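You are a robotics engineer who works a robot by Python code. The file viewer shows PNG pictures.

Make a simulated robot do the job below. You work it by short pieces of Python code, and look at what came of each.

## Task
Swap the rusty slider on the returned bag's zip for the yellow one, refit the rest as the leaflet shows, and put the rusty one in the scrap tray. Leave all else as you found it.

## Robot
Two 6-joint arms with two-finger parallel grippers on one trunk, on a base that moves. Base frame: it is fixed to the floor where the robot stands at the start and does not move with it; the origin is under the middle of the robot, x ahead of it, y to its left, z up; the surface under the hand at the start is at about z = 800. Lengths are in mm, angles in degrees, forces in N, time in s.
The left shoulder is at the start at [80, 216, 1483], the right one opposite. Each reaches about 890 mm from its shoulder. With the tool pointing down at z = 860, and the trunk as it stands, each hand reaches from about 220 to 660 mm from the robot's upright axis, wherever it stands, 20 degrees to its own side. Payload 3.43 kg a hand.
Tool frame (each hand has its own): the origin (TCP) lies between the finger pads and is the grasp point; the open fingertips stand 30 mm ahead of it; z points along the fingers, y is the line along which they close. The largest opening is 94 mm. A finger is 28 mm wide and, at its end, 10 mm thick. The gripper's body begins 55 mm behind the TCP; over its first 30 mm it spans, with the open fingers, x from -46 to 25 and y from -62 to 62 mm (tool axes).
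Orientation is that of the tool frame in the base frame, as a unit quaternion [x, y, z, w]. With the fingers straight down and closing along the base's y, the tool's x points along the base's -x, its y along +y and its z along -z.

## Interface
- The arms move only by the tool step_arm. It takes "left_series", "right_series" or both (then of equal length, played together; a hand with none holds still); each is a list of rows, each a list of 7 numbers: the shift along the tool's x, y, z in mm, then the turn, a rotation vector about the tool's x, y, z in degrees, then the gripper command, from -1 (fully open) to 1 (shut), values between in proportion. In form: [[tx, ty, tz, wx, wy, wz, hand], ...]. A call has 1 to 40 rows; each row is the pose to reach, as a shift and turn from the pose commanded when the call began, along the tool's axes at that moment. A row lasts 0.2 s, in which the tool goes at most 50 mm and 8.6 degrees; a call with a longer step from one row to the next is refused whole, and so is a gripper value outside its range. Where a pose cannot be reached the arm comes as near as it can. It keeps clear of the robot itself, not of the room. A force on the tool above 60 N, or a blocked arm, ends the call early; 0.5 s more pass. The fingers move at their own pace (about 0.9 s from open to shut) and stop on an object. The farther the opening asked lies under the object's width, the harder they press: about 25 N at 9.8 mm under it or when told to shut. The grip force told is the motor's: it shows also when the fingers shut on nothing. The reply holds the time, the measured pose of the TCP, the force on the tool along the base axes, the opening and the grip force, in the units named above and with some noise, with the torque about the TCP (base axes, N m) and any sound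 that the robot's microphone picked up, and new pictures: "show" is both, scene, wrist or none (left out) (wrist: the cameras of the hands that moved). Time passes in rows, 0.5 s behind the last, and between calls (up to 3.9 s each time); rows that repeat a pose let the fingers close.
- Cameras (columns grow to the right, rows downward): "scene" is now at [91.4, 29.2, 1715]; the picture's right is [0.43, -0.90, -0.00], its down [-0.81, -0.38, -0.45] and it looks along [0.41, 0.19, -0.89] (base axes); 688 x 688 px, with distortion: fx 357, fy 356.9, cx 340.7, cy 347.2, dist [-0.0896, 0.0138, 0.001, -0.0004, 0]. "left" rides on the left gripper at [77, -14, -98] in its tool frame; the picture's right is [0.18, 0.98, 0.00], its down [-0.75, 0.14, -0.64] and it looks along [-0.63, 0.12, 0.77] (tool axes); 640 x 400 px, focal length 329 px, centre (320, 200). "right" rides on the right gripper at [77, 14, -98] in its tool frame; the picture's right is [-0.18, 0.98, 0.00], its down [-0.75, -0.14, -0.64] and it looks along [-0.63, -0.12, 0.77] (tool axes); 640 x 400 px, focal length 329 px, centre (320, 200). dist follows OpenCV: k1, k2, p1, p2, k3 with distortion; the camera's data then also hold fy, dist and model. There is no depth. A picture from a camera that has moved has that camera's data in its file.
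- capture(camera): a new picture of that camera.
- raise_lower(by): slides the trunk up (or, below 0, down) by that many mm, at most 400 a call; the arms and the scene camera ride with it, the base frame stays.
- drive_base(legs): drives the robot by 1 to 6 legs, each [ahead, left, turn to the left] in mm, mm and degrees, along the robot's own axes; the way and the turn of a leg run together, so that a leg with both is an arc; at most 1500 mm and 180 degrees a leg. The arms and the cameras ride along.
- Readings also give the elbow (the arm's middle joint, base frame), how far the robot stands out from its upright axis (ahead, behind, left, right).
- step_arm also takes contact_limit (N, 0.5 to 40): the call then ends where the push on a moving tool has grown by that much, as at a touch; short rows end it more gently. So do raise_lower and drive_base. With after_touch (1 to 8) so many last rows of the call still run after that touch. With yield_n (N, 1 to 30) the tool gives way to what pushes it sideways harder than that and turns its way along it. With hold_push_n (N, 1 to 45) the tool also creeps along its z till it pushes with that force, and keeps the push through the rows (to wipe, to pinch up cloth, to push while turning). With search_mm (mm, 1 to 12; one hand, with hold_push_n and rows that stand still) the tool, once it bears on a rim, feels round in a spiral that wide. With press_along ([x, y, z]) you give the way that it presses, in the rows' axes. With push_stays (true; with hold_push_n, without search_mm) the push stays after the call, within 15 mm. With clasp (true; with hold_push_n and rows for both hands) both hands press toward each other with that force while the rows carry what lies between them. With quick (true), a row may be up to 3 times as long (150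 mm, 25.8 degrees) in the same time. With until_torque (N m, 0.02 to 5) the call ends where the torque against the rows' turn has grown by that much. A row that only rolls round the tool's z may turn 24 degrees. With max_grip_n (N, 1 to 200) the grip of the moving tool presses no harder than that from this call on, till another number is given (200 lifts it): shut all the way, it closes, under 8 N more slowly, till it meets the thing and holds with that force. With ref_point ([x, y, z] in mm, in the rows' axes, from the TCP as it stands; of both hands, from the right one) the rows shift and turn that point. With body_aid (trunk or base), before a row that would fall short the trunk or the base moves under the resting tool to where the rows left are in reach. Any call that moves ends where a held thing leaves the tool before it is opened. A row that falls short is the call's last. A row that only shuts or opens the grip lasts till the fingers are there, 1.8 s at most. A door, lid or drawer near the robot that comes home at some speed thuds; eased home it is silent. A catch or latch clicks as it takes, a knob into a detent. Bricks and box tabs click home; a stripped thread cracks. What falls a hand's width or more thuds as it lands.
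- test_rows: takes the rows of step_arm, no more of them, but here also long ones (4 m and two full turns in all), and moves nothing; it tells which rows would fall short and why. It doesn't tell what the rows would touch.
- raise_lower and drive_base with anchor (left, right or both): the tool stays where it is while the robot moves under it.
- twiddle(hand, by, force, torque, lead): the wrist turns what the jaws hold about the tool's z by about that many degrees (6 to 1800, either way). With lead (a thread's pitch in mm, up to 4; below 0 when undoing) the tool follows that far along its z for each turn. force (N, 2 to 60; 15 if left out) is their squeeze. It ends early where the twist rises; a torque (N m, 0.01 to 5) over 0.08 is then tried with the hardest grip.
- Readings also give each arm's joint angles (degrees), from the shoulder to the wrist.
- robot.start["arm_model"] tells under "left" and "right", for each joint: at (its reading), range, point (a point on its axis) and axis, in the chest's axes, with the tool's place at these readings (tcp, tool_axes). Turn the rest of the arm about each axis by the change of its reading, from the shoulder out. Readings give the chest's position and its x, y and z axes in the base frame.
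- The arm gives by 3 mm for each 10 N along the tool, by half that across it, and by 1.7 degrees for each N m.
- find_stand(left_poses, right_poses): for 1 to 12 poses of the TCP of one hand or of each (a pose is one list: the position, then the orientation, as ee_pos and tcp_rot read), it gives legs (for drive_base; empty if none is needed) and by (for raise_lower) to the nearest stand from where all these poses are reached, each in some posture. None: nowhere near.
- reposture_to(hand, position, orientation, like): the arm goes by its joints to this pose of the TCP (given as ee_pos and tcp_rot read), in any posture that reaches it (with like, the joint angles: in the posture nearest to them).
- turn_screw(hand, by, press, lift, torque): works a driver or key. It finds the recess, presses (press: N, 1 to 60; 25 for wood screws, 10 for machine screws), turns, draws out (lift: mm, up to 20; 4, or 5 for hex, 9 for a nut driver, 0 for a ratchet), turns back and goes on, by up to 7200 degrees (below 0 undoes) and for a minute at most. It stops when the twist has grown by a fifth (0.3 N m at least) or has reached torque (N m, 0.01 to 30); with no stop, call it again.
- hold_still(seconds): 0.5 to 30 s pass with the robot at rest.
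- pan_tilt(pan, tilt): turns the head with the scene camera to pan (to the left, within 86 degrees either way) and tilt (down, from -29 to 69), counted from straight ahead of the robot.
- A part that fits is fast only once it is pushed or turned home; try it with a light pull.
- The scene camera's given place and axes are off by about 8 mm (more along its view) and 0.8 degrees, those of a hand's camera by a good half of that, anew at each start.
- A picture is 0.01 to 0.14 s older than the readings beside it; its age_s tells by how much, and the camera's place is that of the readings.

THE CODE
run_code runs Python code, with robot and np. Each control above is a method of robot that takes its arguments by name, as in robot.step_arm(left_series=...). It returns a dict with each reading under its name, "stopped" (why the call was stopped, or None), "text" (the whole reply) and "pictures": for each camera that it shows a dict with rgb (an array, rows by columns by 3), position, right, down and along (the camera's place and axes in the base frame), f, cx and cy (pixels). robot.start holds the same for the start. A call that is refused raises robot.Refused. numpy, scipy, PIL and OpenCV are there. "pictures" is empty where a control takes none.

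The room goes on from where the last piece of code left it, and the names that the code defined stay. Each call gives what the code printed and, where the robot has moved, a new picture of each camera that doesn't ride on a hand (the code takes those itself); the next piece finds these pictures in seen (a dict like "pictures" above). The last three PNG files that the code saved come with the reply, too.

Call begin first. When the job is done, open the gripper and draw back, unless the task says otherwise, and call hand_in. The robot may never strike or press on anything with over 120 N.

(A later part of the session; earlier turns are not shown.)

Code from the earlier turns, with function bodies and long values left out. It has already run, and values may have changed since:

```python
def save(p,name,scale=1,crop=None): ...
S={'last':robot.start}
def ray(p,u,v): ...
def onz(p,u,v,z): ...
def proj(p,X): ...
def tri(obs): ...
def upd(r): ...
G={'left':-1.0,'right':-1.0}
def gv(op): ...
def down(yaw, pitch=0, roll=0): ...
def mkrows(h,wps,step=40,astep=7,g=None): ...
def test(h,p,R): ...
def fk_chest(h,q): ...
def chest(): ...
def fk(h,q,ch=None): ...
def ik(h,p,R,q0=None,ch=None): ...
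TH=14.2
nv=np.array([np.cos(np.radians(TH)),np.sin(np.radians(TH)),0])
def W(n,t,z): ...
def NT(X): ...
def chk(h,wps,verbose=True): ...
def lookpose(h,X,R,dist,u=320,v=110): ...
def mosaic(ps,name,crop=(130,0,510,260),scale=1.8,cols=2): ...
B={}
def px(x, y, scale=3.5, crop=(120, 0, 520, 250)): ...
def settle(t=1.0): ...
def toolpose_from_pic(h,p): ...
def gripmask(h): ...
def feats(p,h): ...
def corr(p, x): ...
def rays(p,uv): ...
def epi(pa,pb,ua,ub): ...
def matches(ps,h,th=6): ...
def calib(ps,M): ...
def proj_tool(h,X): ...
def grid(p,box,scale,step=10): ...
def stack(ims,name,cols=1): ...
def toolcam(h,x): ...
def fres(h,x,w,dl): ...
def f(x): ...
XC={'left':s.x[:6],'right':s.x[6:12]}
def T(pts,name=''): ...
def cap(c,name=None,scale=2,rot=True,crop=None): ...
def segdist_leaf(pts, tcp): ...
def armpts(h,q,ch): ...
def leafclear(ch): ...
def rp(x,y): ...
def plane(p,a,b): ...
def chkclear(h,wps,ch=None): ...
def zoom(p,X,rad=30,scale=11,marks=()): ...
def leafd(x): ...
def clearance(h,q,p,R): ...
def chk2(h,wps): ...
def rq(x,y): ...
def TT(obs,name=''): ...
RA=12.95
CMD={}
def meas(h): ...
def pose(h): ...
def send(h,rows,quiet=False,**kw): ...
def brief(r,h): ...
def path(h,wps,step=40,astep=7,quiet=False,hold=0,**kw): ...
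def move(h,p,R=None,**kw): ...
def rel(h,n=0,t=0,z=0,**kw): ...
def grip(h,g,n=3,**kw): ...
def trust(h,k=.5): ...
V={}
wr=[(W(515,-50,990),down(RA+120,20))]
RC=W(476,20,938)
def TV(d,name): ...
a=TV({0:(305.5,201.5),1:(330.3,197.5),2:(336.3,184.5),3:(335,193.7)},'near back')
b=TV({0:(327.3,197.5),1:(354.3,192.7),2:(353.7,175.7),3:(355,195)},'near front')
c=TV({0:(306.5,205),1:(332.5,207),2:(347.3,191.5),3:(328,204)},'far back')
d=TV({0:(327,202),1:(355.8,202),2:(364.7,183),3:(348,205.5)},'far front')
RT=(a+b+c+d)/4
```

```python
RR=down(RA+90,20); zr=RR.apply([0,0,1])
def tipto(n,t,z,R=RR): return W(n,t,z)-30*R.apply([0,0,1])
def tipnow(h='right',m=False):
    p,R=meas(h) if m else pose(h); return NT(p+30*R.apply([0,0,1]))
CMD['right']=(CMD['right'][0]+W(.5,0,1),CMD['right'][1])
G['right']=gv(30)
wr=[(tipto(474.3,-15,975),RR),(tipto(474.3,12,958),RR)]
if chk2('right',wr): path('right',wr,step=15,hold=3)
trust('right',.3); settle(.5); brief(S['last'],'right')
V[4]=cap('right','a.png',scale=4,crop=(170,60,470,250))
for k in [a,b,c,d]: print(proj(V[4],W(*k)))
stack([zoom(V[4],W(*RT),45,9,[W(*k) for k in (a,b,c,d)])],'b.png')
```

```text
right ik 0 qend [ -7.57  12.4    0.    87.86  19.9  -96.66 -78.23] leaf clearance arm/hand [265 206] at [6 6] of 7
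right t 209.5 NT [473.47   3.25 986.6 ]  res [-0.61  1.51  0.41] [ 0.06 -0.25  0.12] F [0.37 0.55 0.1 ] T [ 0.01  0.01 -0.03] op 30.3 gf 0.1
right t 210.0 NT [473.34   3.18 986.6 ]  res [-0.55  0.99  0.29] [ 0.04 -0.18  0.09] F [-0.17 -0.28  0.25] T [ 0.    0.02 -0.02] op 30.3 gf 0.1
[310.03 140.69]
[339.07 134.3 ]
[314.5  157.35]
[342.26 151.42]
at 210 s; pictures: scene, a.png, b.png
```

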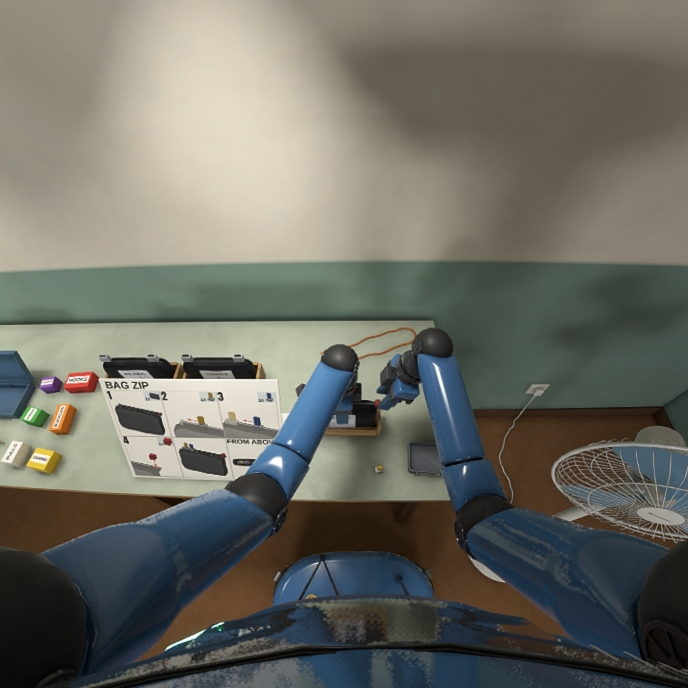

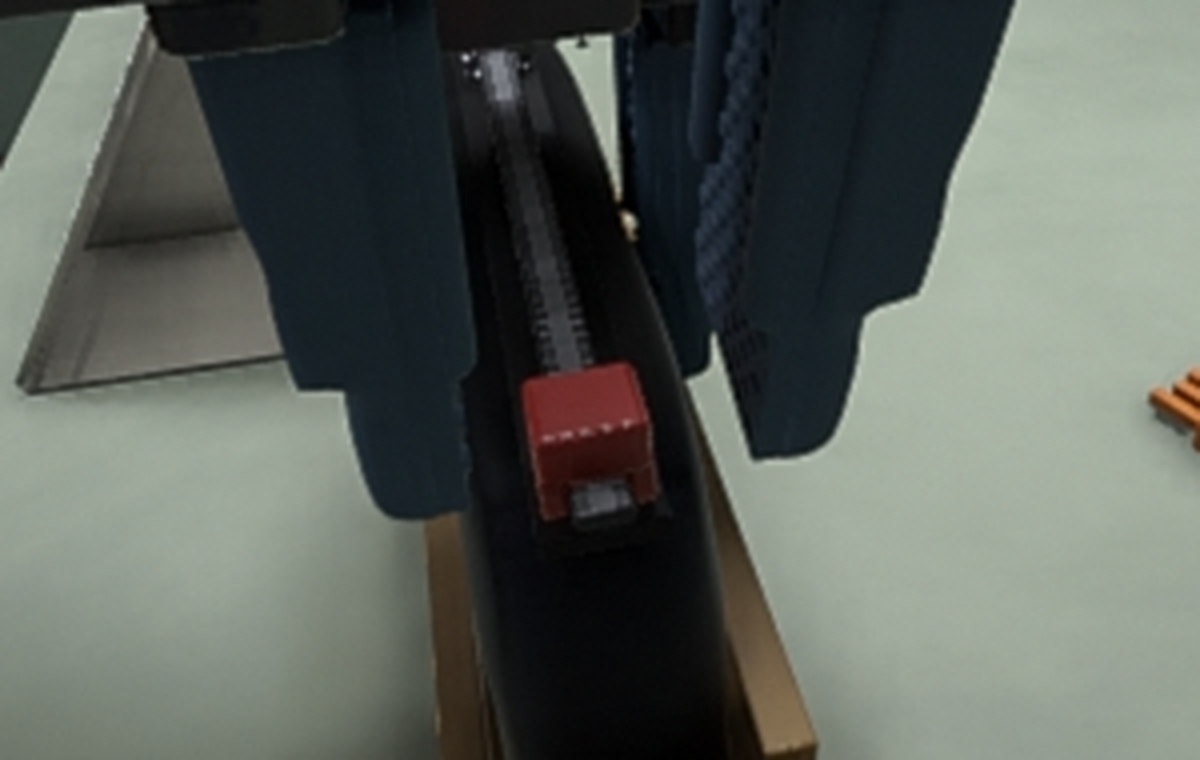

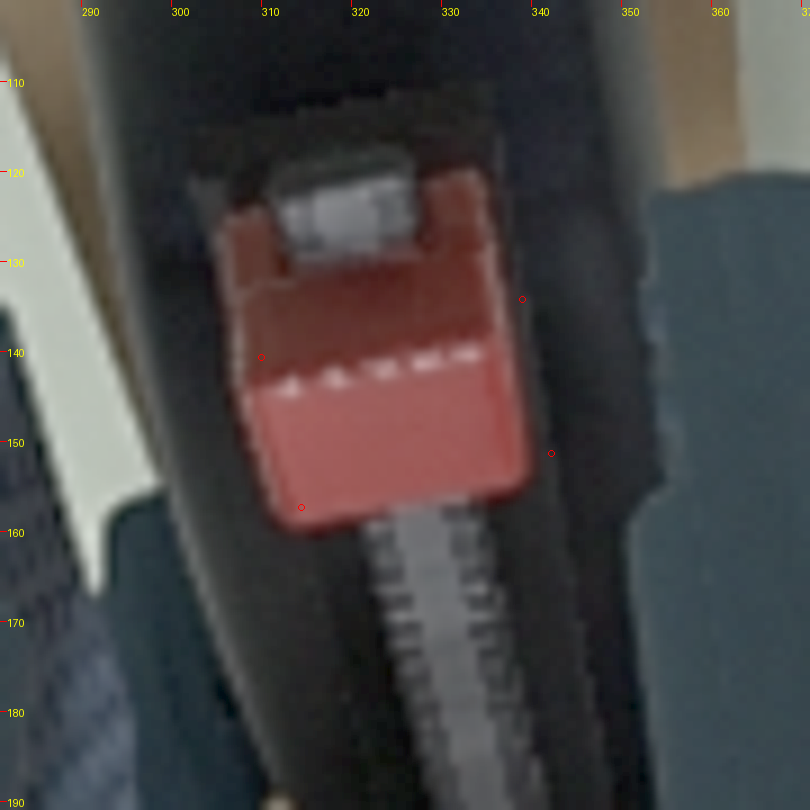

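```python
c4=[(307.5,145),(337.5,139),(311.5,161),(340.5,155)]
for z in (945,946.5,948): 
    C=np.array([NT(onz(V[4],*q,z)) for q in c4]); print(z,C.mean(0),C[0]-C[1],C[2]-C[0])
a=TV({0:(305.5,201.5),1:(330.3,197.5),2:(336.3,184.5),3:(335,193.7),4:c4[0]},'near back')
move('right',tipto(475,20.5,937),RR,step=4,hold=2,contact_limit=3)
settle(.5); print(tipnow(m=True))
V[5]=cap('right','a.png',scale=4,crop=(170,60,470,250))
```

```text
945 [476.2   24.79 945.  ] [15.68  0.72  0.  ] [ 0.83 13.59  0.  ]
946.5 [475.96  22.97 946.5 ] [15.46  0.71  0.  ] [ 0.82 13.41  0.  ]
948 [475.72  21.14 948.  ] [15.25  0.7   0.  ] [ 0.81 13.22  0.  ]
near back [481.96  14.97 946.19] [array([-0.1,  0.1]), array([-2.2, -0.8]), array([0.6, 1. ]), array([-0.2,  1.9]), array([ 2.1, -3.2])]
right t 211.8 NT [474.91   9.39 965.6 ]  res [ 0.14 -0.85  0.41] [ 0.13 -0.24 -0.46] F [0.19 0.41 0.02] T [-0.04  0.01 -0.03] op 30.3 gf 0.0
[475.22  19.63 937.43]
at 212 s; pictures: scene, a.png
```

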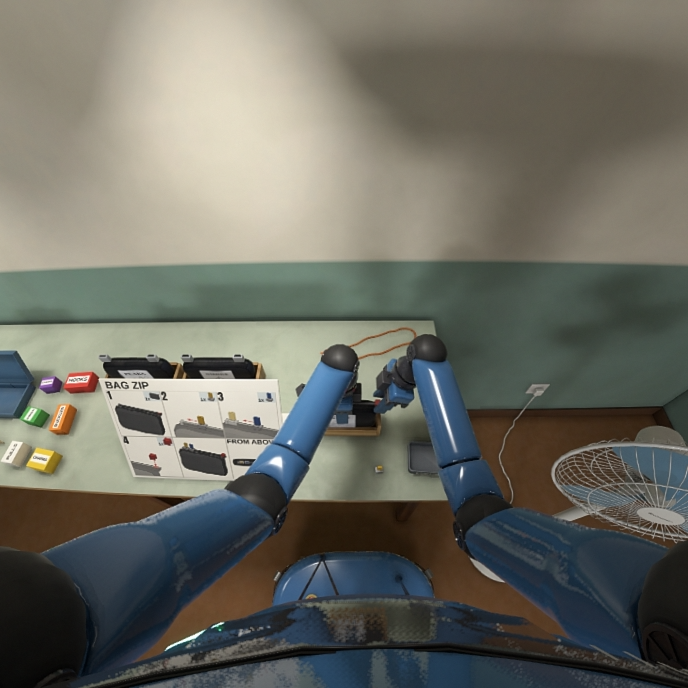

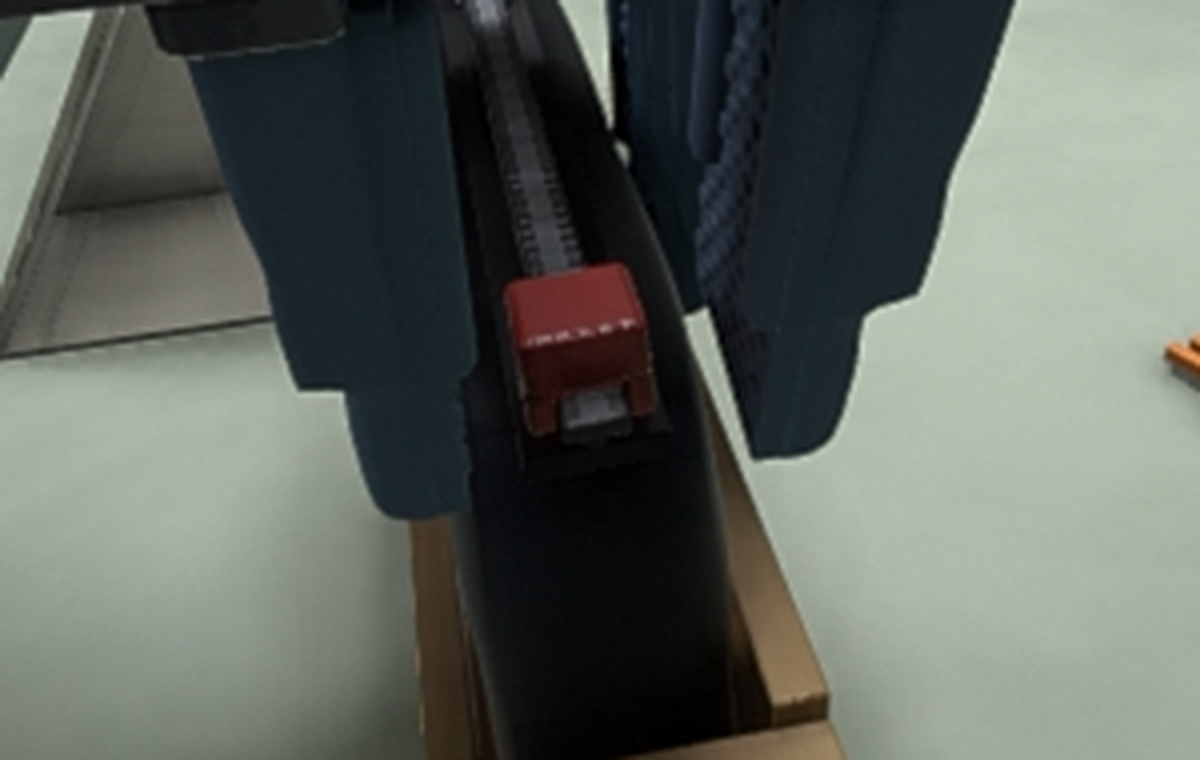

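```python
c5=[(308,168.75),(340.75,162.5),(313.25,184.5),(344.25,179.25)]
for p4,p5 in zip(c4,c5): TT([(V[4],*p4),(V[5],*p5)])
for z in (945,946.5,948): 
    C=np.array([NT(onz(V[5],*q,z)) for q in c5]); print(z,C.mean(0),C[0]-C[1],C[2]-C[0])
```

```text
[483.97  20.52 943.28] [array([0.4, 0. ]), array([-0.4, -0. ])]
 [468.04  18.47 944.38] [array([ 0.2, -0. ]), array([-0.2,  0. ])]
 [484.72  34.76 942.97] [array([0.7, 0. ]), array([-0.7, -0. ])]
 [467.98  27.41 947.77] [array([ 0.3, -0. ]), array([-0.3,  0. ])]
945 [475.78  24.84 945.  ] [15.44  0.64  0.  ] [ 0.49 13.55  0.  ]
946.5 [475.49  22.73 946.5 ] [15.19  0.63  0.  ] [ 0.48 13.33  0.  ]
948 [475.2   20.62 948.  ] [14.93  0.62  0.  ] [ 0.48 13.1   0.  ]
at 212 s; pictures: none, as the robot has not moved
```

```python
rel('right',n=.3,t=2,z=0,hold=2)
send('right',[[0,0,0,0,0,0,gv(o)] for o in (24,20,17,15,12,8,3,3,3)],max_grip_n=30); G['right']=1
grip('right',1,3)
brief(settle(.7),'right'); brief(S['last'],'left')
REDP=pose('right'); REDM=meas('right'); LEFTM=meas('left')
V[6]=cap('right','a.png',scale=4,crop=(170,60,470,250))
```

```text
right t 213.0 NT [473.83  10.8  965.6 ]  res [-1.25 -1.44  0.41] [ 0.13 -0.24 -0.46] F [ 0.1  -0.3   0.53] T [0.04 0.01 0.05] op 30.3 gf 0.1
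right t 215.4 NT [473.8  10.7 965.9]  res [-1.27 -1.54  0.71] [ 0.14 -0.11 -0.27] F [-0.63  0.04  0.58] T [-0.01  0.01  0.01] op 14.3 gf 24.9
right t 216.2 NT [473.8  10.7 965.9]  res [-1.27 -1.54  0.71] [ 0.14 -0.11 -0.27] F [-1.33 -0.    0.87] T [0.   0.02 0.02] op 14.3 gf 24.7
right t 216.9 NT [473.8  10.7 965.9]  res [-1.27 -1.54  0.71] [ 0.14 -0.11 -0.27] F [-0.88  0.18  0.59] T [-0.01  0.01 -0.01] op 14.3 gf 25.2
left t 216.9 NT [478.03 108.55 919.1 ]  res [0.03 0.55 0.1 ] [-0.05  0.25  0.12] F [ 0.36 -0.78  1.01] T [-0.01  0.05 -0.01] op 45.1 gf 24.5
at 217 s; pictures: scene, a.png
```

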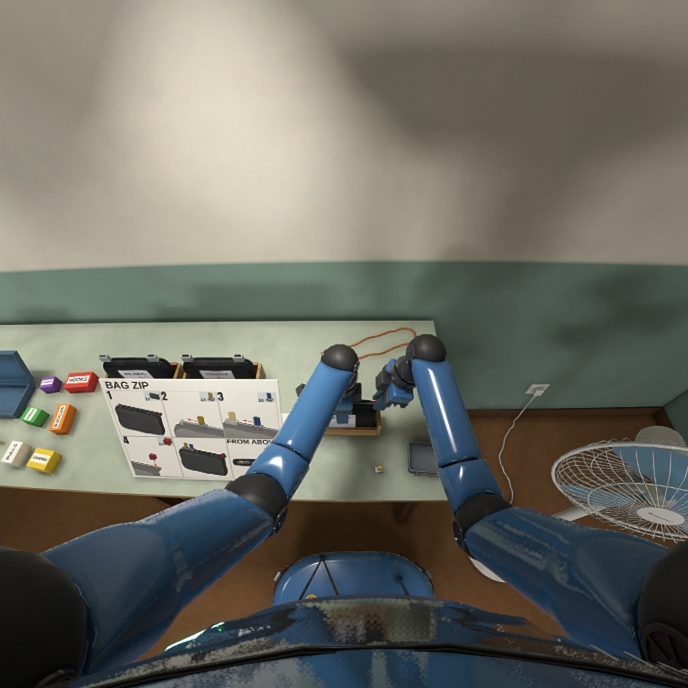

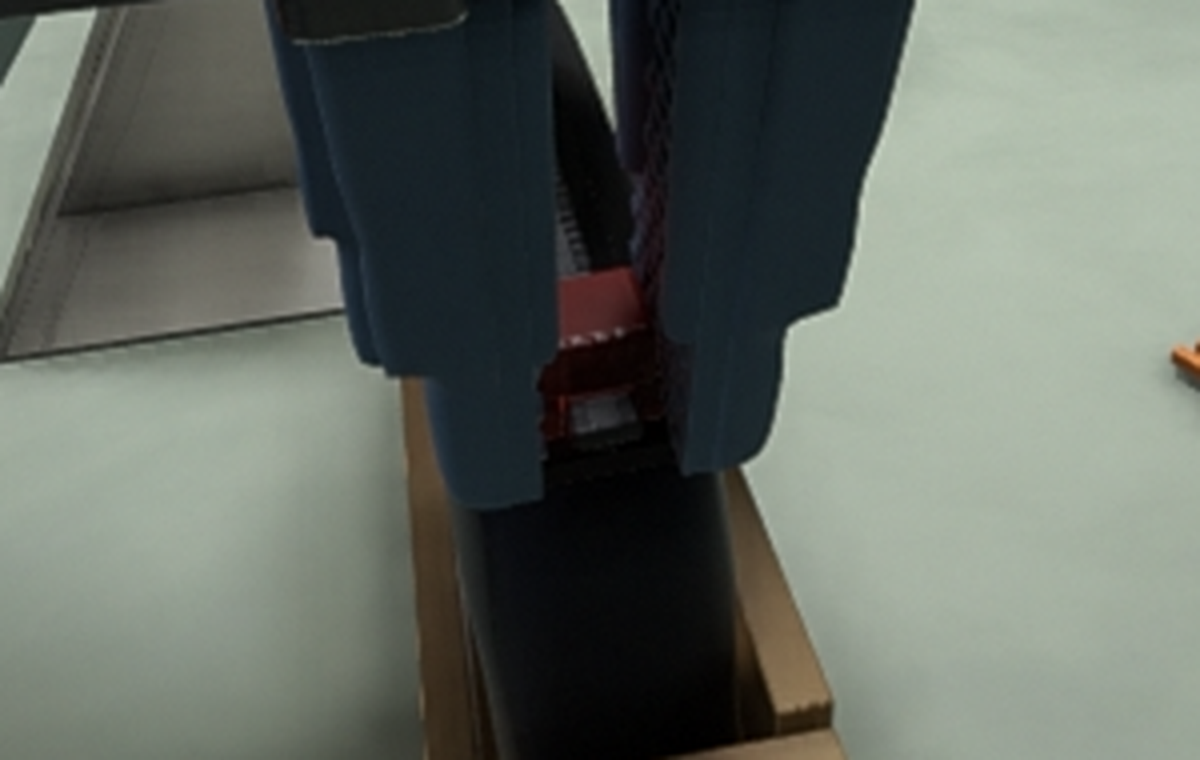

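```python
for i in range(7):
    r=rel('right',z=2,step=1,hold=2)
    print('   left F',NT(r['left_mean force'] if 'left_mean force' in r else r['left_force']),NT(r['left_ee_pos']))
    F=np.array(r.get('right_mean force',r['right_force']))
    if r['stopped'] or F[2]<-22 or (i>1 and F[2]>-1): break
V[7]=cap('right','a.png',scale=4,crop=(170,60,470,250))
```

```text
right t 217.8 NT [474.97  12.05 965.6 ]  res [-0.11 -0.19 -1.59] [ 0.    0.04 -0.08] F [-2.27 -1.67 -2.52] T [-0.06  0.05  0.07] op 14.3 gf 25.0
   left F [1.68 1.72 1.81] [478.06 109.06 919.5 ]
right t 218.7 NT [475.57  11.59 966.4 ]  res [ 0.5  -0.65 -2.79] [-0.09 -0.03 -0.09] F [-1.52 -0.69 -3.7 ] T [-0.13  0.    0.07] op 14.3 gf 24.6
   left F [1.7  0.65 2.21] [477.36 110.78 919.5 ]
right t 219.6 NT [474.63  11.52 968.5 ]  res [-0.45 -0.72 -2.69] [-0.18 -0.1  -0.11] F [-0.69 -0.36 -5.35] T [-0.24 -0.02  0.  ] op 14.3 gf 25.4
   left F [0.02 0.93 4.89] [477.38 109.64 920.5 ]
right t 220.5 NT [475.16  11.18 972.  ]  res [ 0.09 -1.06 -1.19] [ 0.14 -0.14 -0.11] F [-0.16  0.45  0.13] T [-0.02  0.    0.03] op 14.3 gf 25.1
  > heard: pop
   left F [-0.12 -1.68  2.49] [476.82 107.83 918.9 ]
at 221 s; pictures: scene, a.png
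```

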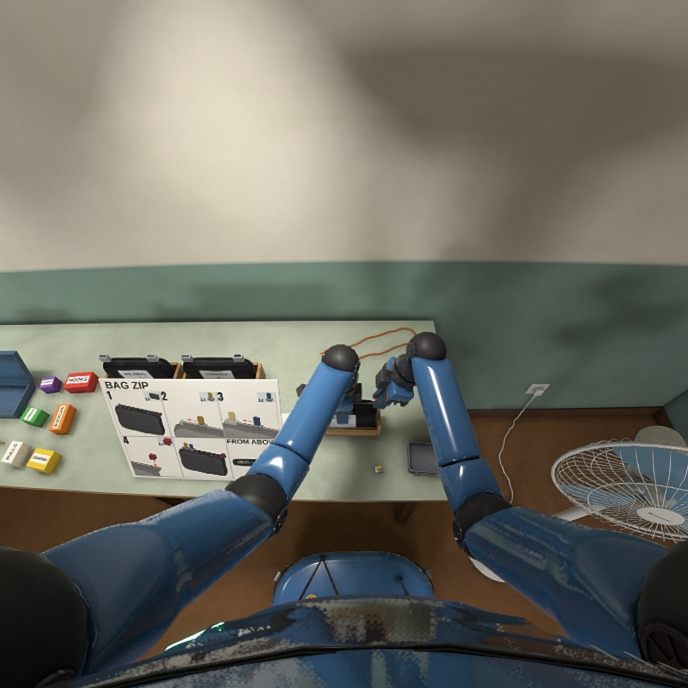

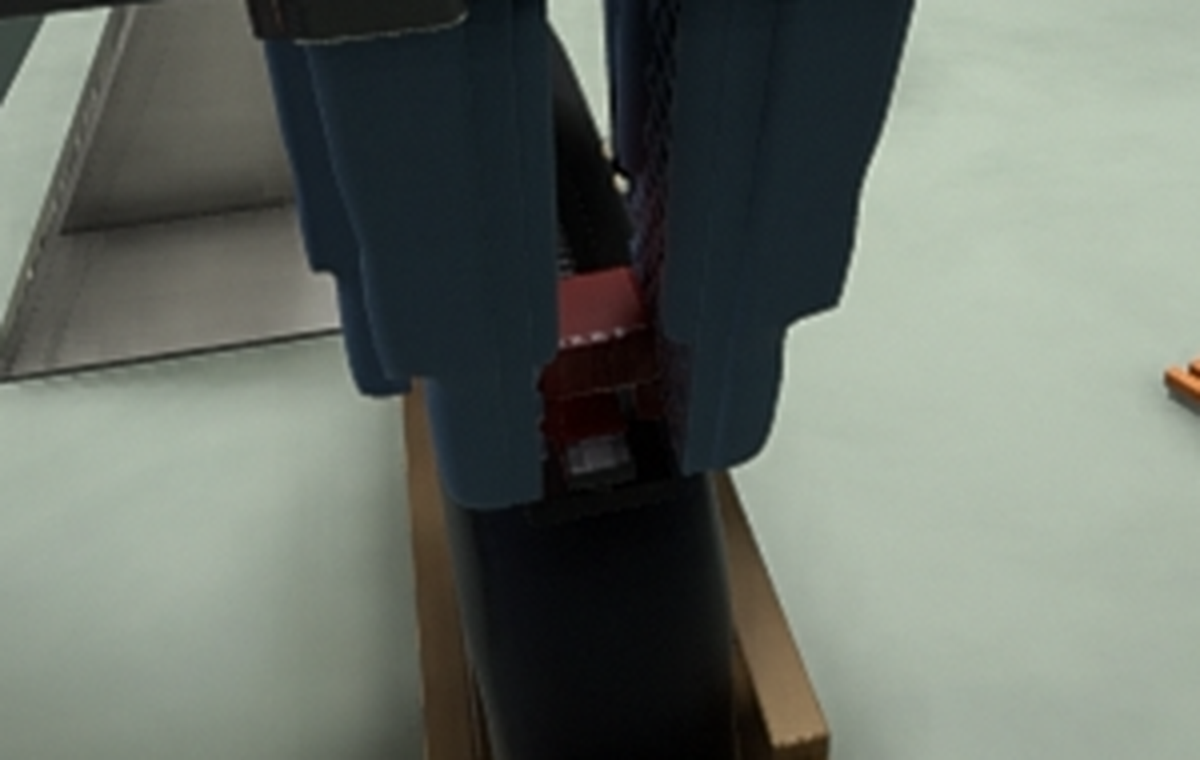

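```python
rel('right',z=14,step=5)
rel('right',t=-25,z=-4,step=10,hold=2); settle(.5)
V[8]=cap('right','a.png',scale=4,crop=(170,60,470,250))
wr=[(tipto(520,-45,940),RR),(tipto(560,-55,900),RR),(tipto(560,-55,814),RR)]
if chk2('right',wr): path('right',wr,step=20,hold=2)
r=rel('right',z=-14,step=1,contact_limit=2)
brief(settle(.5),'right'); print(tipnow(m=True))
V[9]=cap('right','b.png',scale=4,crop=(170,60,470,250))
```

```text
right t 221.5 NT [473.71  11.96 986.8 ]  res [-1.37 -0.28 -0.39] [ 0.14 -0.14 -0.11] F [0.66 0.56 1.1 ] T [ 0.    0.04 -0.02] op 14.3 gf 25.1
right t 222.5 NT [474.28 -15.93 983.1 ]  res [-0.79 -3.17 -0.09] [ 0.16  0.02 -0.08] F [-0.01 -0.75 -0.6 ] T [-0.    0.02  0.03] op 14.3 gf 25.0
right ik 12.1 qend [   0.95   41.57    0.     12.47   24.13  -55.37 -103.6 ] leaf clearance arm/hand [289 235] at [0 0] of 10
right t 226.1 NT [475.21 -15.55 969.3 ]  res [ 0.13 -2.79  0.11] [ 0.16  0.02 -0.08] F [ 0.58 -0.56 -0.3 ] T [ 0.02 -0.04 -0.01] op 14.3 gf 25.5
right t 226.6 NT [475.42 -15.5  969.6 ]  res [ 0.35 -2.74  0.41] [ 0.16  0.02 -0.08] F [-0.03 -0.17 -0.29] T [-0.02  0.01 -0.02] op 14.3 gf 24.7
[475.65  -5.16 941.44]
at 227 s; pictures: scene, a.png, b.png
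```

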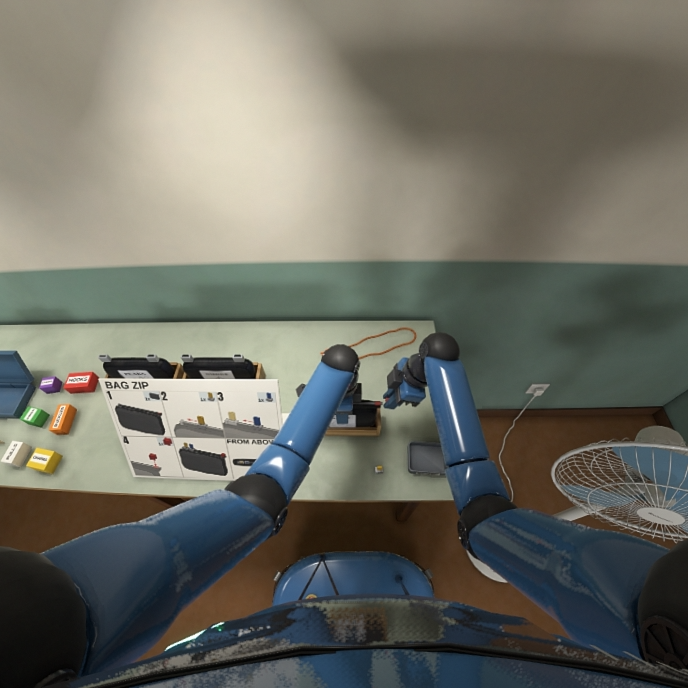

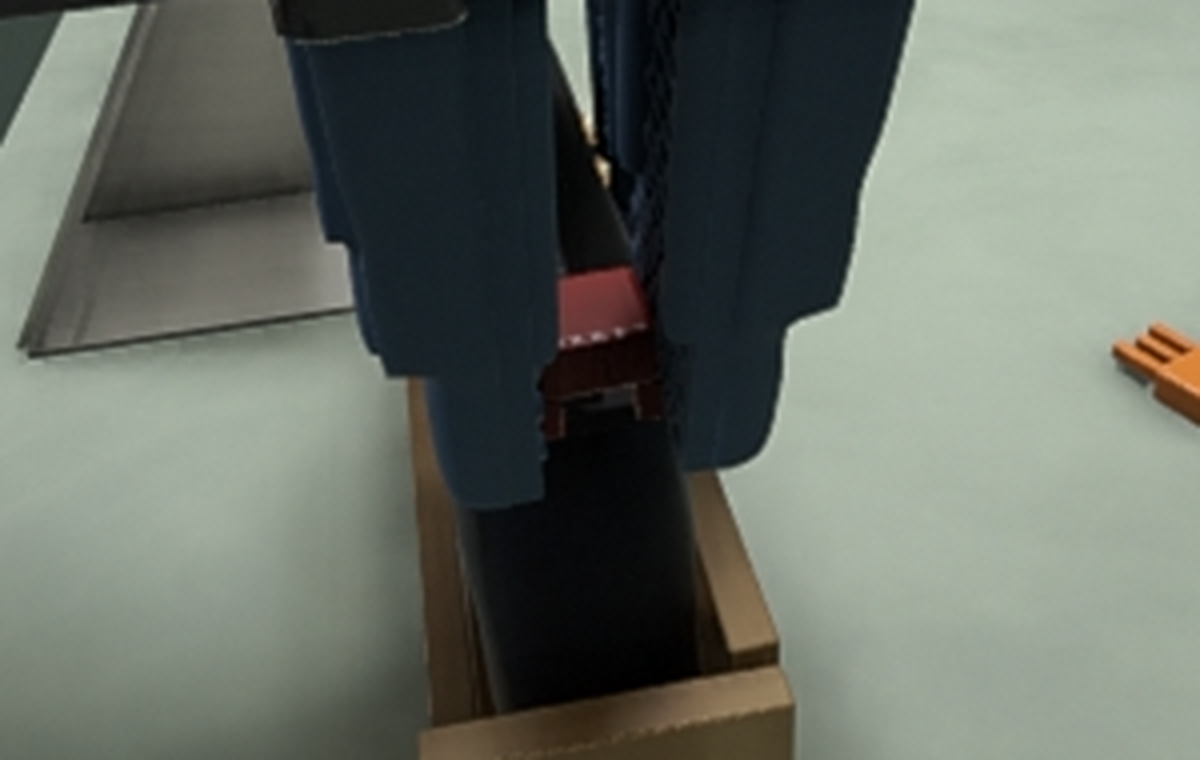

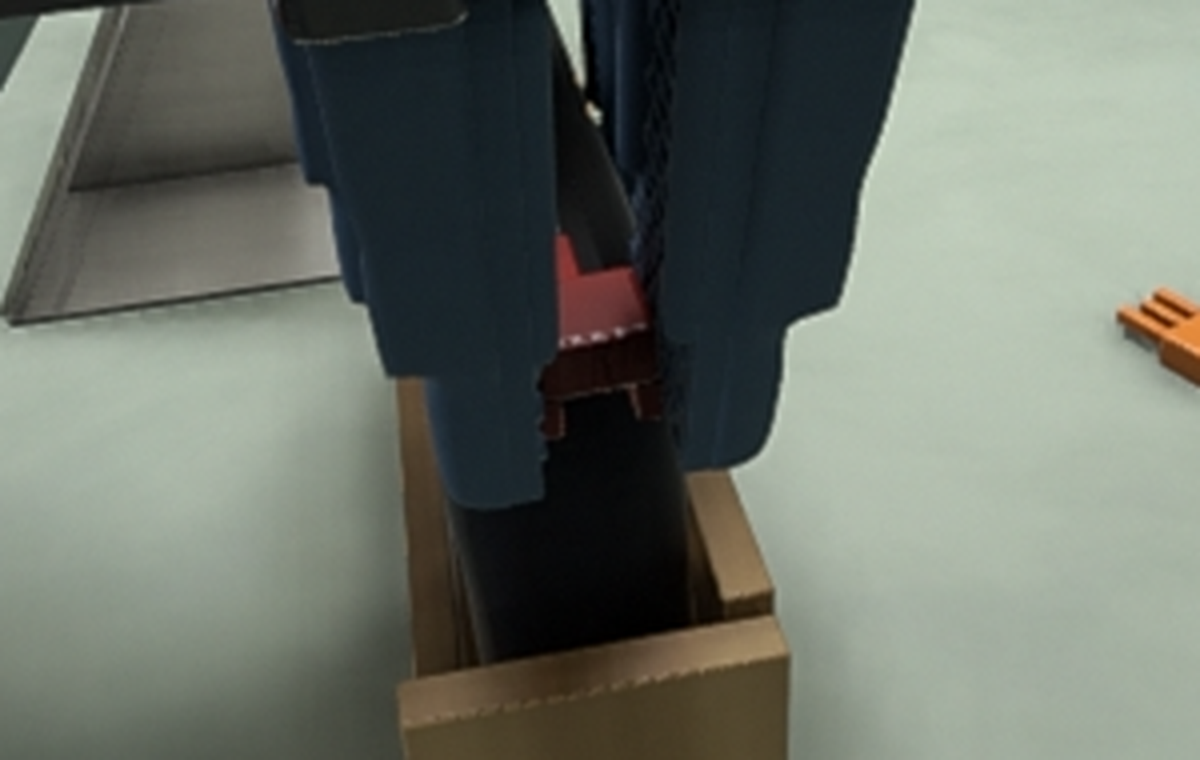

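```python
def setdown(n,t,z0,dz=14):
    wr=[(tipto(n,t,max(tipnow()[2]-20,z0+20)),RR),(tipto(n,t,z0),RR)]
    assert chk2('right',wr)
    r=path('right',wr,step=20,hold=2); assert not r['stopped']
    r=rel('right',z=-dz,step=1,contact_limit=2)
    brief(settle(.5),'right'); print('tip',tipnow(m=True)); return r
rel('right',t=-20,z=5,step=10)
setdown(505,-55,813)
V[9]=cap('right','b.png',scale=4,crop=(170,60,470,250))
```

```text
right t 227.6 NT [474.11 -34.56 975.2 ]  res [-0.97 -1.8   1.01] [ 0.16  0.02 -0.08] F [ 0.22 -0.78  0.  ] T [-0.01 -0.01 -0.02] op 14.3 gf 25.0
right ik 0 qend [  1.21  23.85   0.    43.78  21.47 -69.05 -97.97] leaf clearance arm/hand [307 256] at [0 0] of 7
right t 230.0 NT [503.22 -64.62 839.6 ]  res [-1.55  0.64 -1.59] [ 0.14 -0.14 -0.11] F [ 0.07 -0.04 -0.63] T [ 0.03  0.03 -0.02] op 14.3 gf 25.1
right t 232.4 NT [504.31 -65.62 832.7 ]  F [0.39 0.73 0.3 ] T [-0.02 -0.    0.02] op 14.3 gf 24.8
  > stopped in row 10 (right hand): the force on the tool changed by as much as was asked; the commanded pose now lies on the row's line, as far along as the tool got
right t 232.9 NT [504.31 -65.62 832.7 ]  F [-0.6  -0.13  1.19] T [-0.   -0.01 -0.02] op 14.3 gf 25.0
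tip [504.54 -55.28 804.54]
at 233 s; pictures: scene, b.png
```

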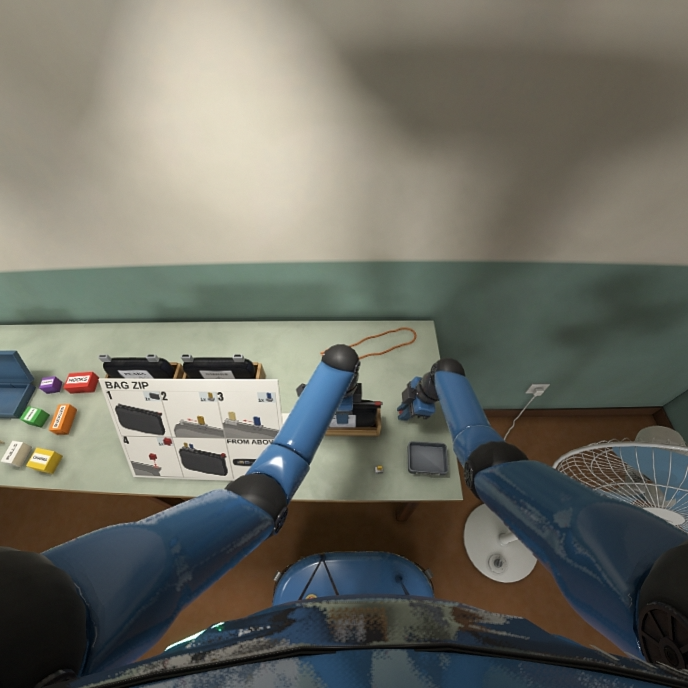

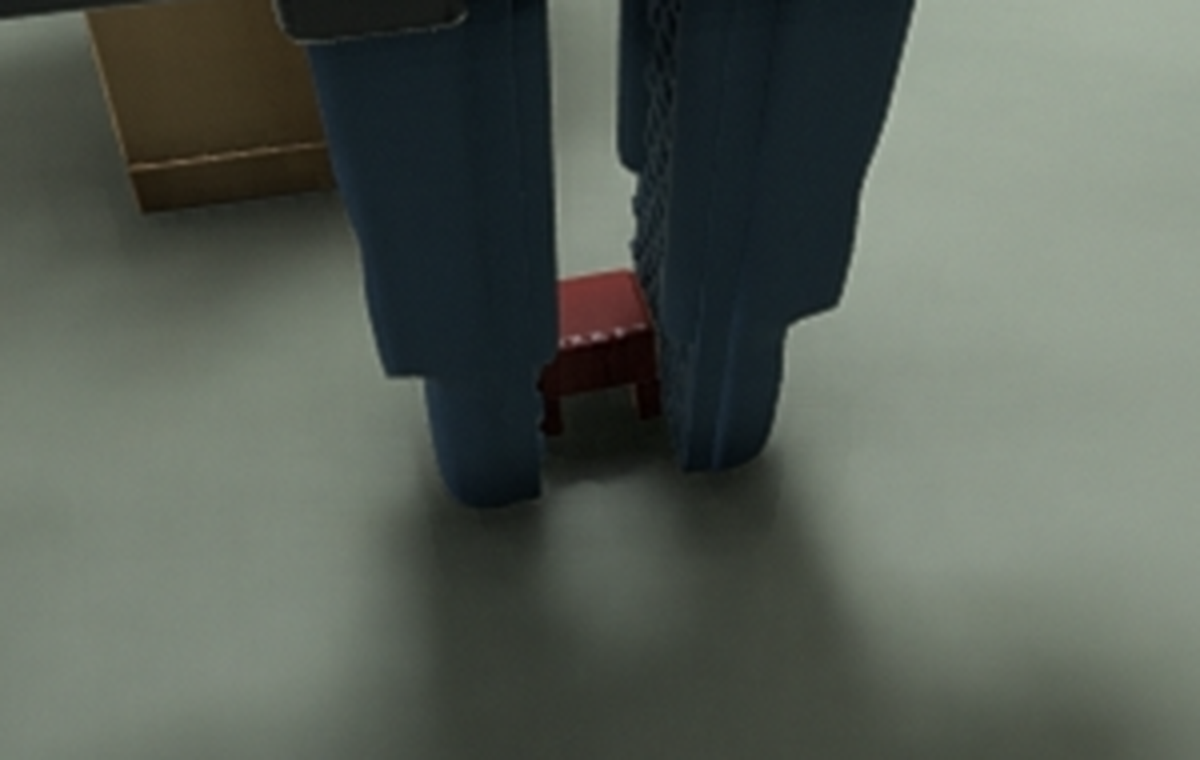

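```python
REDSPOT=tipnow(m=True)
grip('right',gv(30),4)
V[10]=cap('right')
rel('right',z=40,step=10,hold=1); settle(.5)
V[11]=cap('right','b.png',scale=4,crop=(170,40,470,230))
wr=[(tipto(480,-45,930),RR),(tipto(475,-12,950),RR)]
assert chk2('right',wr); path('right',wr,step=20,hold=2); settle(.7)
V[12]=cap('right','a.png',scale=4,crop=(170,60,470,250))
stack([zoom(V[12],W(475,20,937),35,12)],'c.png')
```

```text
right t 234.3 NT [504.6  -65.69 832.7 ]  res [ 0.29 -0.07  0.  ] [0. 0. 0.] F [0.34 0.07 1.05] T [ 0.01 -0.   -0.01] op 30.1 gf 0.1
right t 235.7 NT [503.7 -66.8 873.4]  res [-0.61 -1.19  0.7 ] [0. 0. 0.] F [-0.19  0.46  0.2 ] T [ 0.05 -0.02  0.  ] op 30.3 gf 0.0
right ik 0 qend [ -4.41  12.02   0.    86.81  20.03 -96.38 -81.67] leaf clearance arm/hand [285 230] at [5 5] of 6
right t 238.2 NT [475.58 -21.   977.9 ]  res [ 0.8   1.25 -0.29] [ 0.16  0.02 -0.08] F [-0.24  0.18  0.4 ] T [ 0.    0.01 -0.01] op 30.3 gf 0.1
at 239 s; pictures: scene, b.png, a.png, c.png
```

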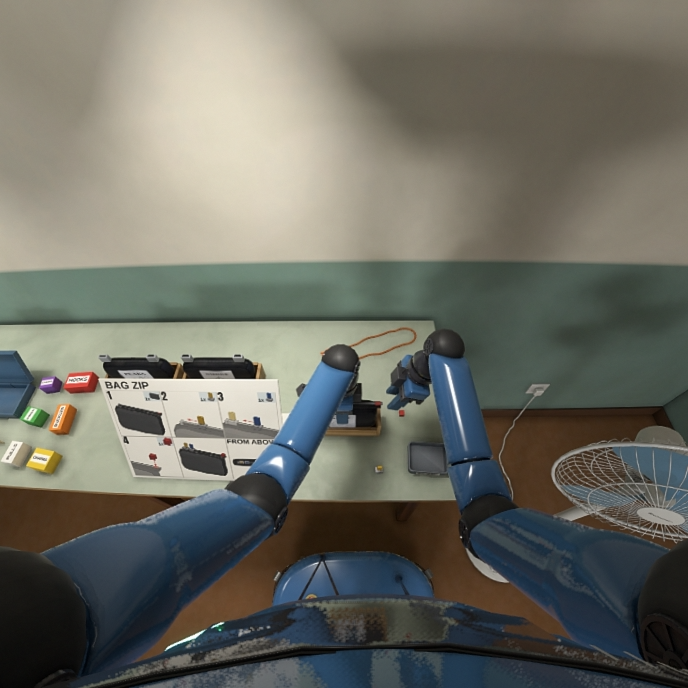

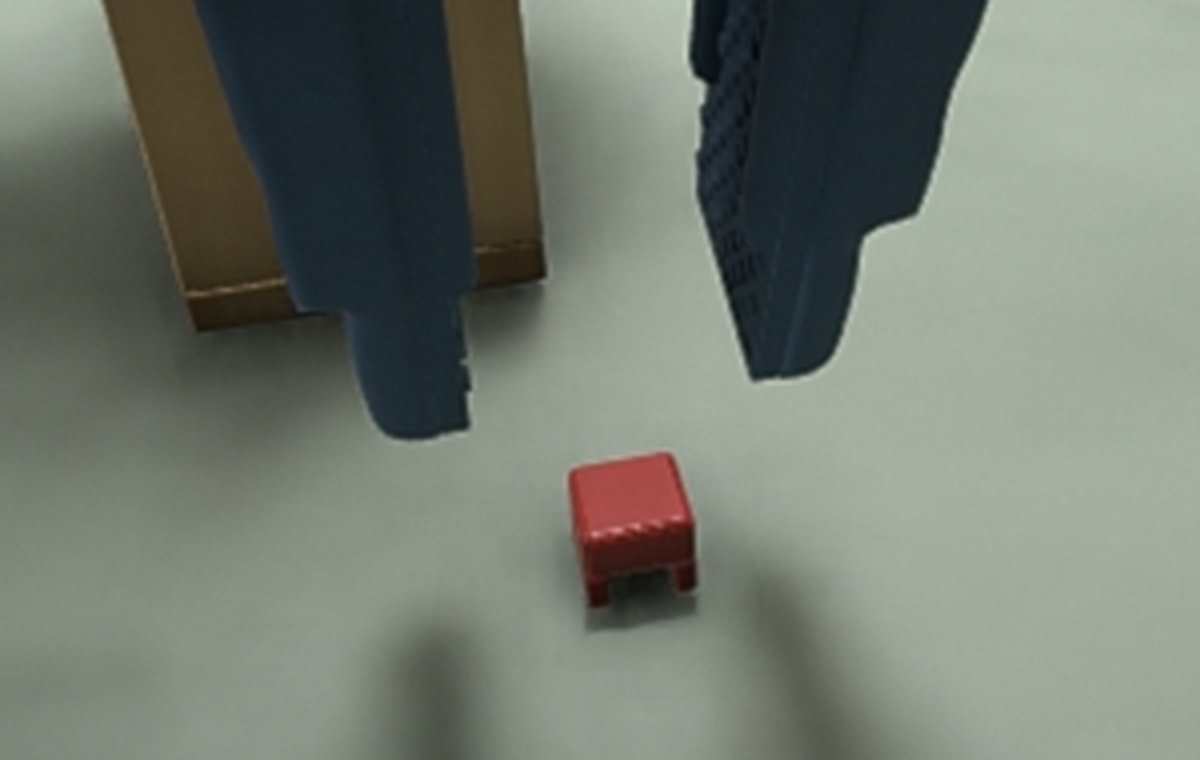

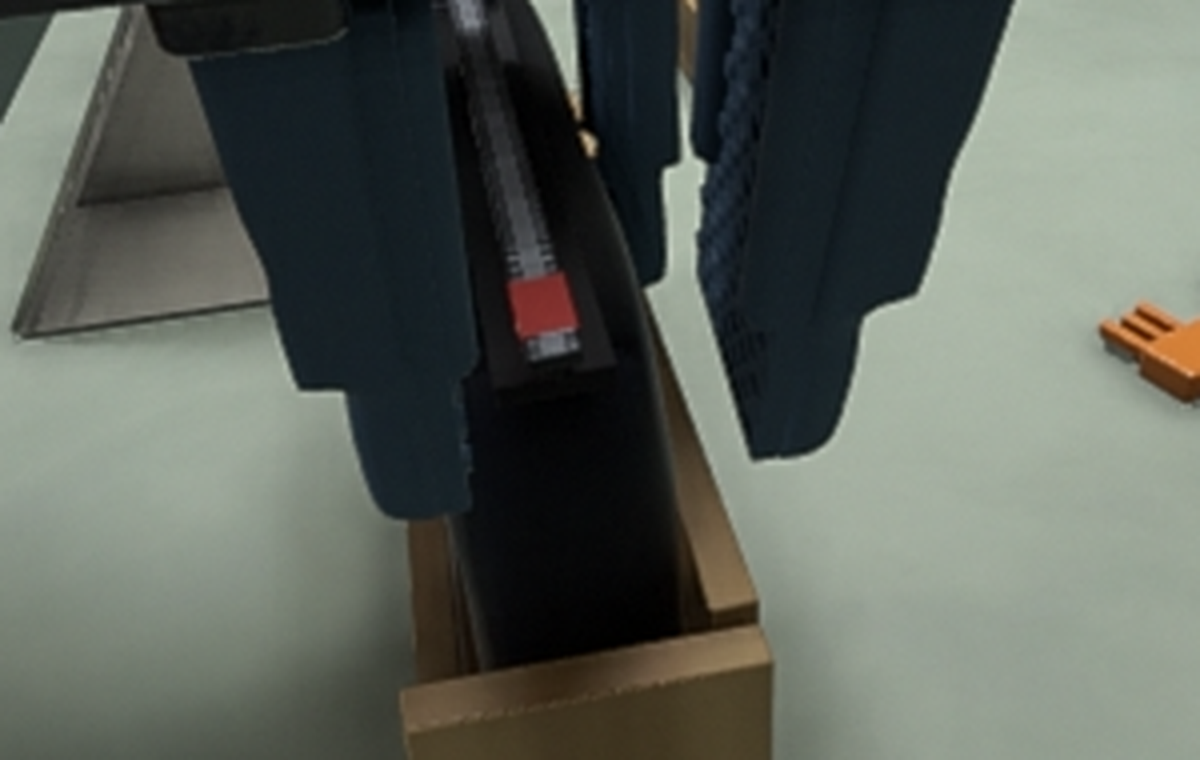

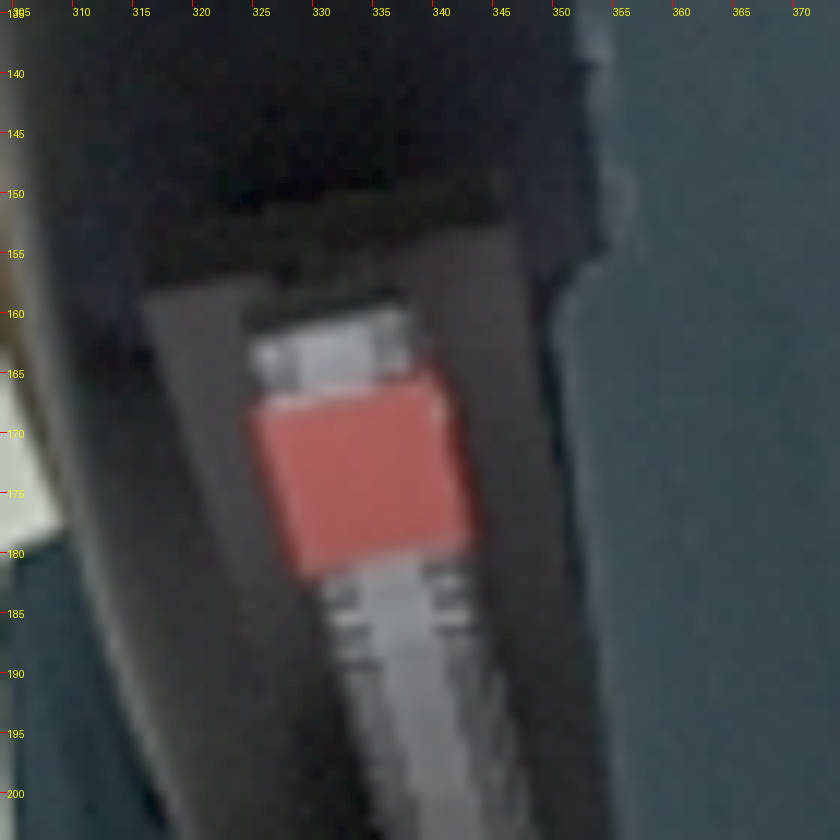

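```python
L14=cap('left')
send('left',[[0,0,0,0,0,0,gv(o)] for o in (40,47,50,56,64,72,72)]); G['left']=gv(72)
LEFTHOLD=pose('left')
settle(.5)
V[13]=cap('right'); L15=cap('left')
rel('left',z=95,step=15); 
RV=down(TH-15,60)
def viewpose(X,R,dist,u=320,v=110,h='left'):
    c=toolcam(h,XC[h]); _,d=ray(c,u,v); return X-R.apply(c['position']+d*dist)
pv=viewpose(W(475,10,938),RV,200); print(NT(pv))
wl=[(W(400,110,1040),down(TH-60,10)),(W(340,90,1020),down(TH-30,35)),(pv-30*nv,RV)]
chk2('left',wl)
print(robot.test_rows(left_series=mkrows('left',wl,25,6))['text'])
stack([zoom(V[12],W(475,20,937),35,10),zoom(V[13],W(475,20,937),35,10)],'c.png',2)
```

```text
left t 241.5 NT [477.21 108.14 917.7 ]  res [-0.79  0.14 -1.3 ] [ 0.27  0.21 -0.04] F [0.05 0.07 0.04] T [0.   0.04 0.  ] op 72.0 gf 0.1
left t 243.9 NT [ 477.67  106.68 1015.5 ]  res [-0.33 -1.32  1.5 ] [ 0.34  0.12 -0.04] F [ 0.19 -0.05 -0.4 ] T [-0.02  0.01  0.  ] op 72.0 gf 0.0
[391.83  26.22 983.66]
left ik 0 qend [-57.83 -11.94   0.    98.34 -52.04 -48.31  65.35] leaf clearance arm/hand [123  45] at [0 0] of 18
every row is in reach
at 244 s; pictures: scene, c.png
```

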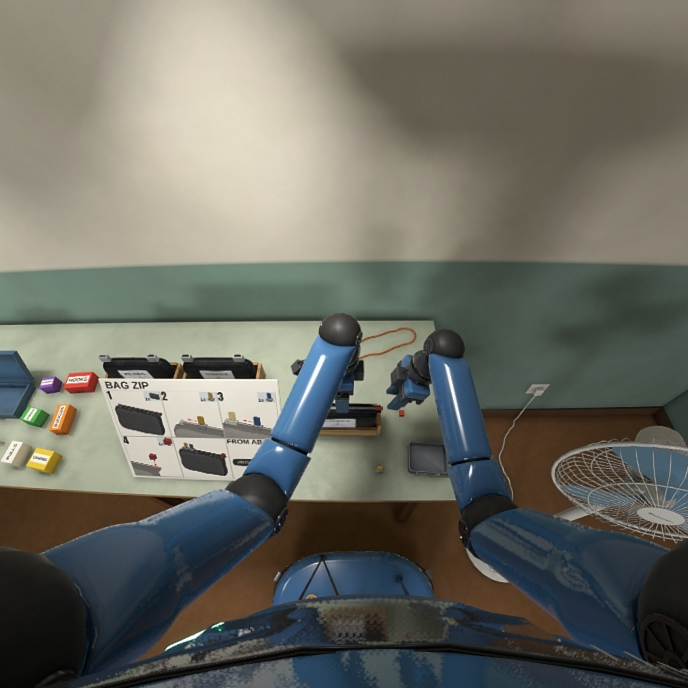

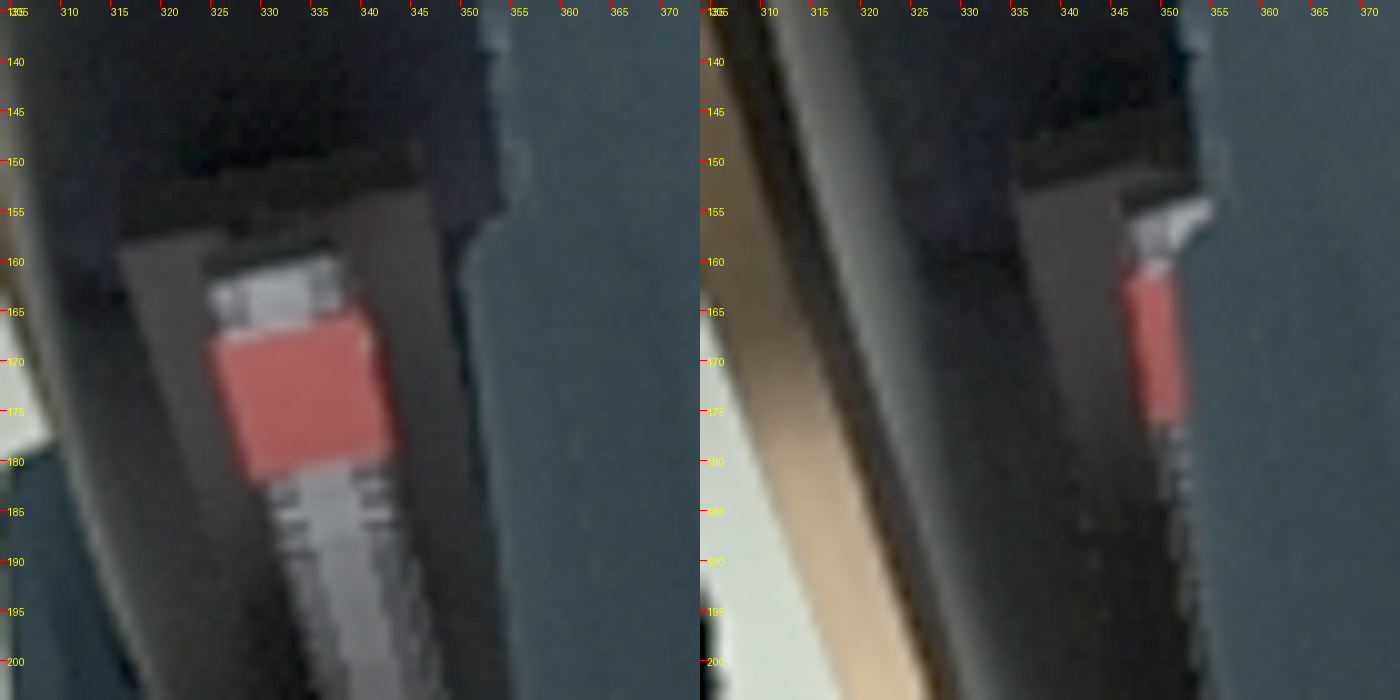

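```python
G['left']=-1
path('left',wl,step=25,astep=6,hold=2); settle(.7)
L16=cap('left','left.png')
G['right']=gv(40)
wr=[(tipto(464,-10,965),RR)]
path('right',wr,step=15,hold=2); settle(.7); V[14]=cap('right')
wr=[(tipto(464,60,985),RR),(tipto(466,115,985),RR)]
assert chk2('right',wr); print(robot.test_rows(right_series=mkrows('right',wr,20,6))['text'])
path('right',wr,step=20,hold=2,contact_limit=4); settle(.7); V[15]=cap('right','a.png',scale=4,crop=(170,60,470,250))
```

```text
left t 248.2 NT [362.09  28.65 983.3 ]  res [ 0.26  2.44 -0.36] [0.44 0.31 0.2 ] F [ 0.02 -0.33 -0.22] T [-0.02  0.   -0.01] op 93.8 gf 0.0
right t 249.7 NT [464.04 -19.73 992.  ]  res [ 0.26  0.52 -1.19] [ 0.16  0.02 -0.08] F [-0.67 -0.53 -0.28] T [-0.01  0.    0.  ] op 40.5 gf 0.1
right ik 0 qend [-20.73  15.63   0.    88.28  18.6  -95.85 -64.81] leaf clearance arm/hand [185 103] at [5 5] of 6
every row is in reach
right t 256.4 NT [ 464.37  105.1  1012.6 ]  res [-1.41  0.36 -0.59] [ 0.16  0.02 -0.08] F [0.09 0.03 0.19] T [-0.    0.02 -0.03] op 40.5 gf 0.0
at 257 s; pictures: scene, left.png, a.png
```

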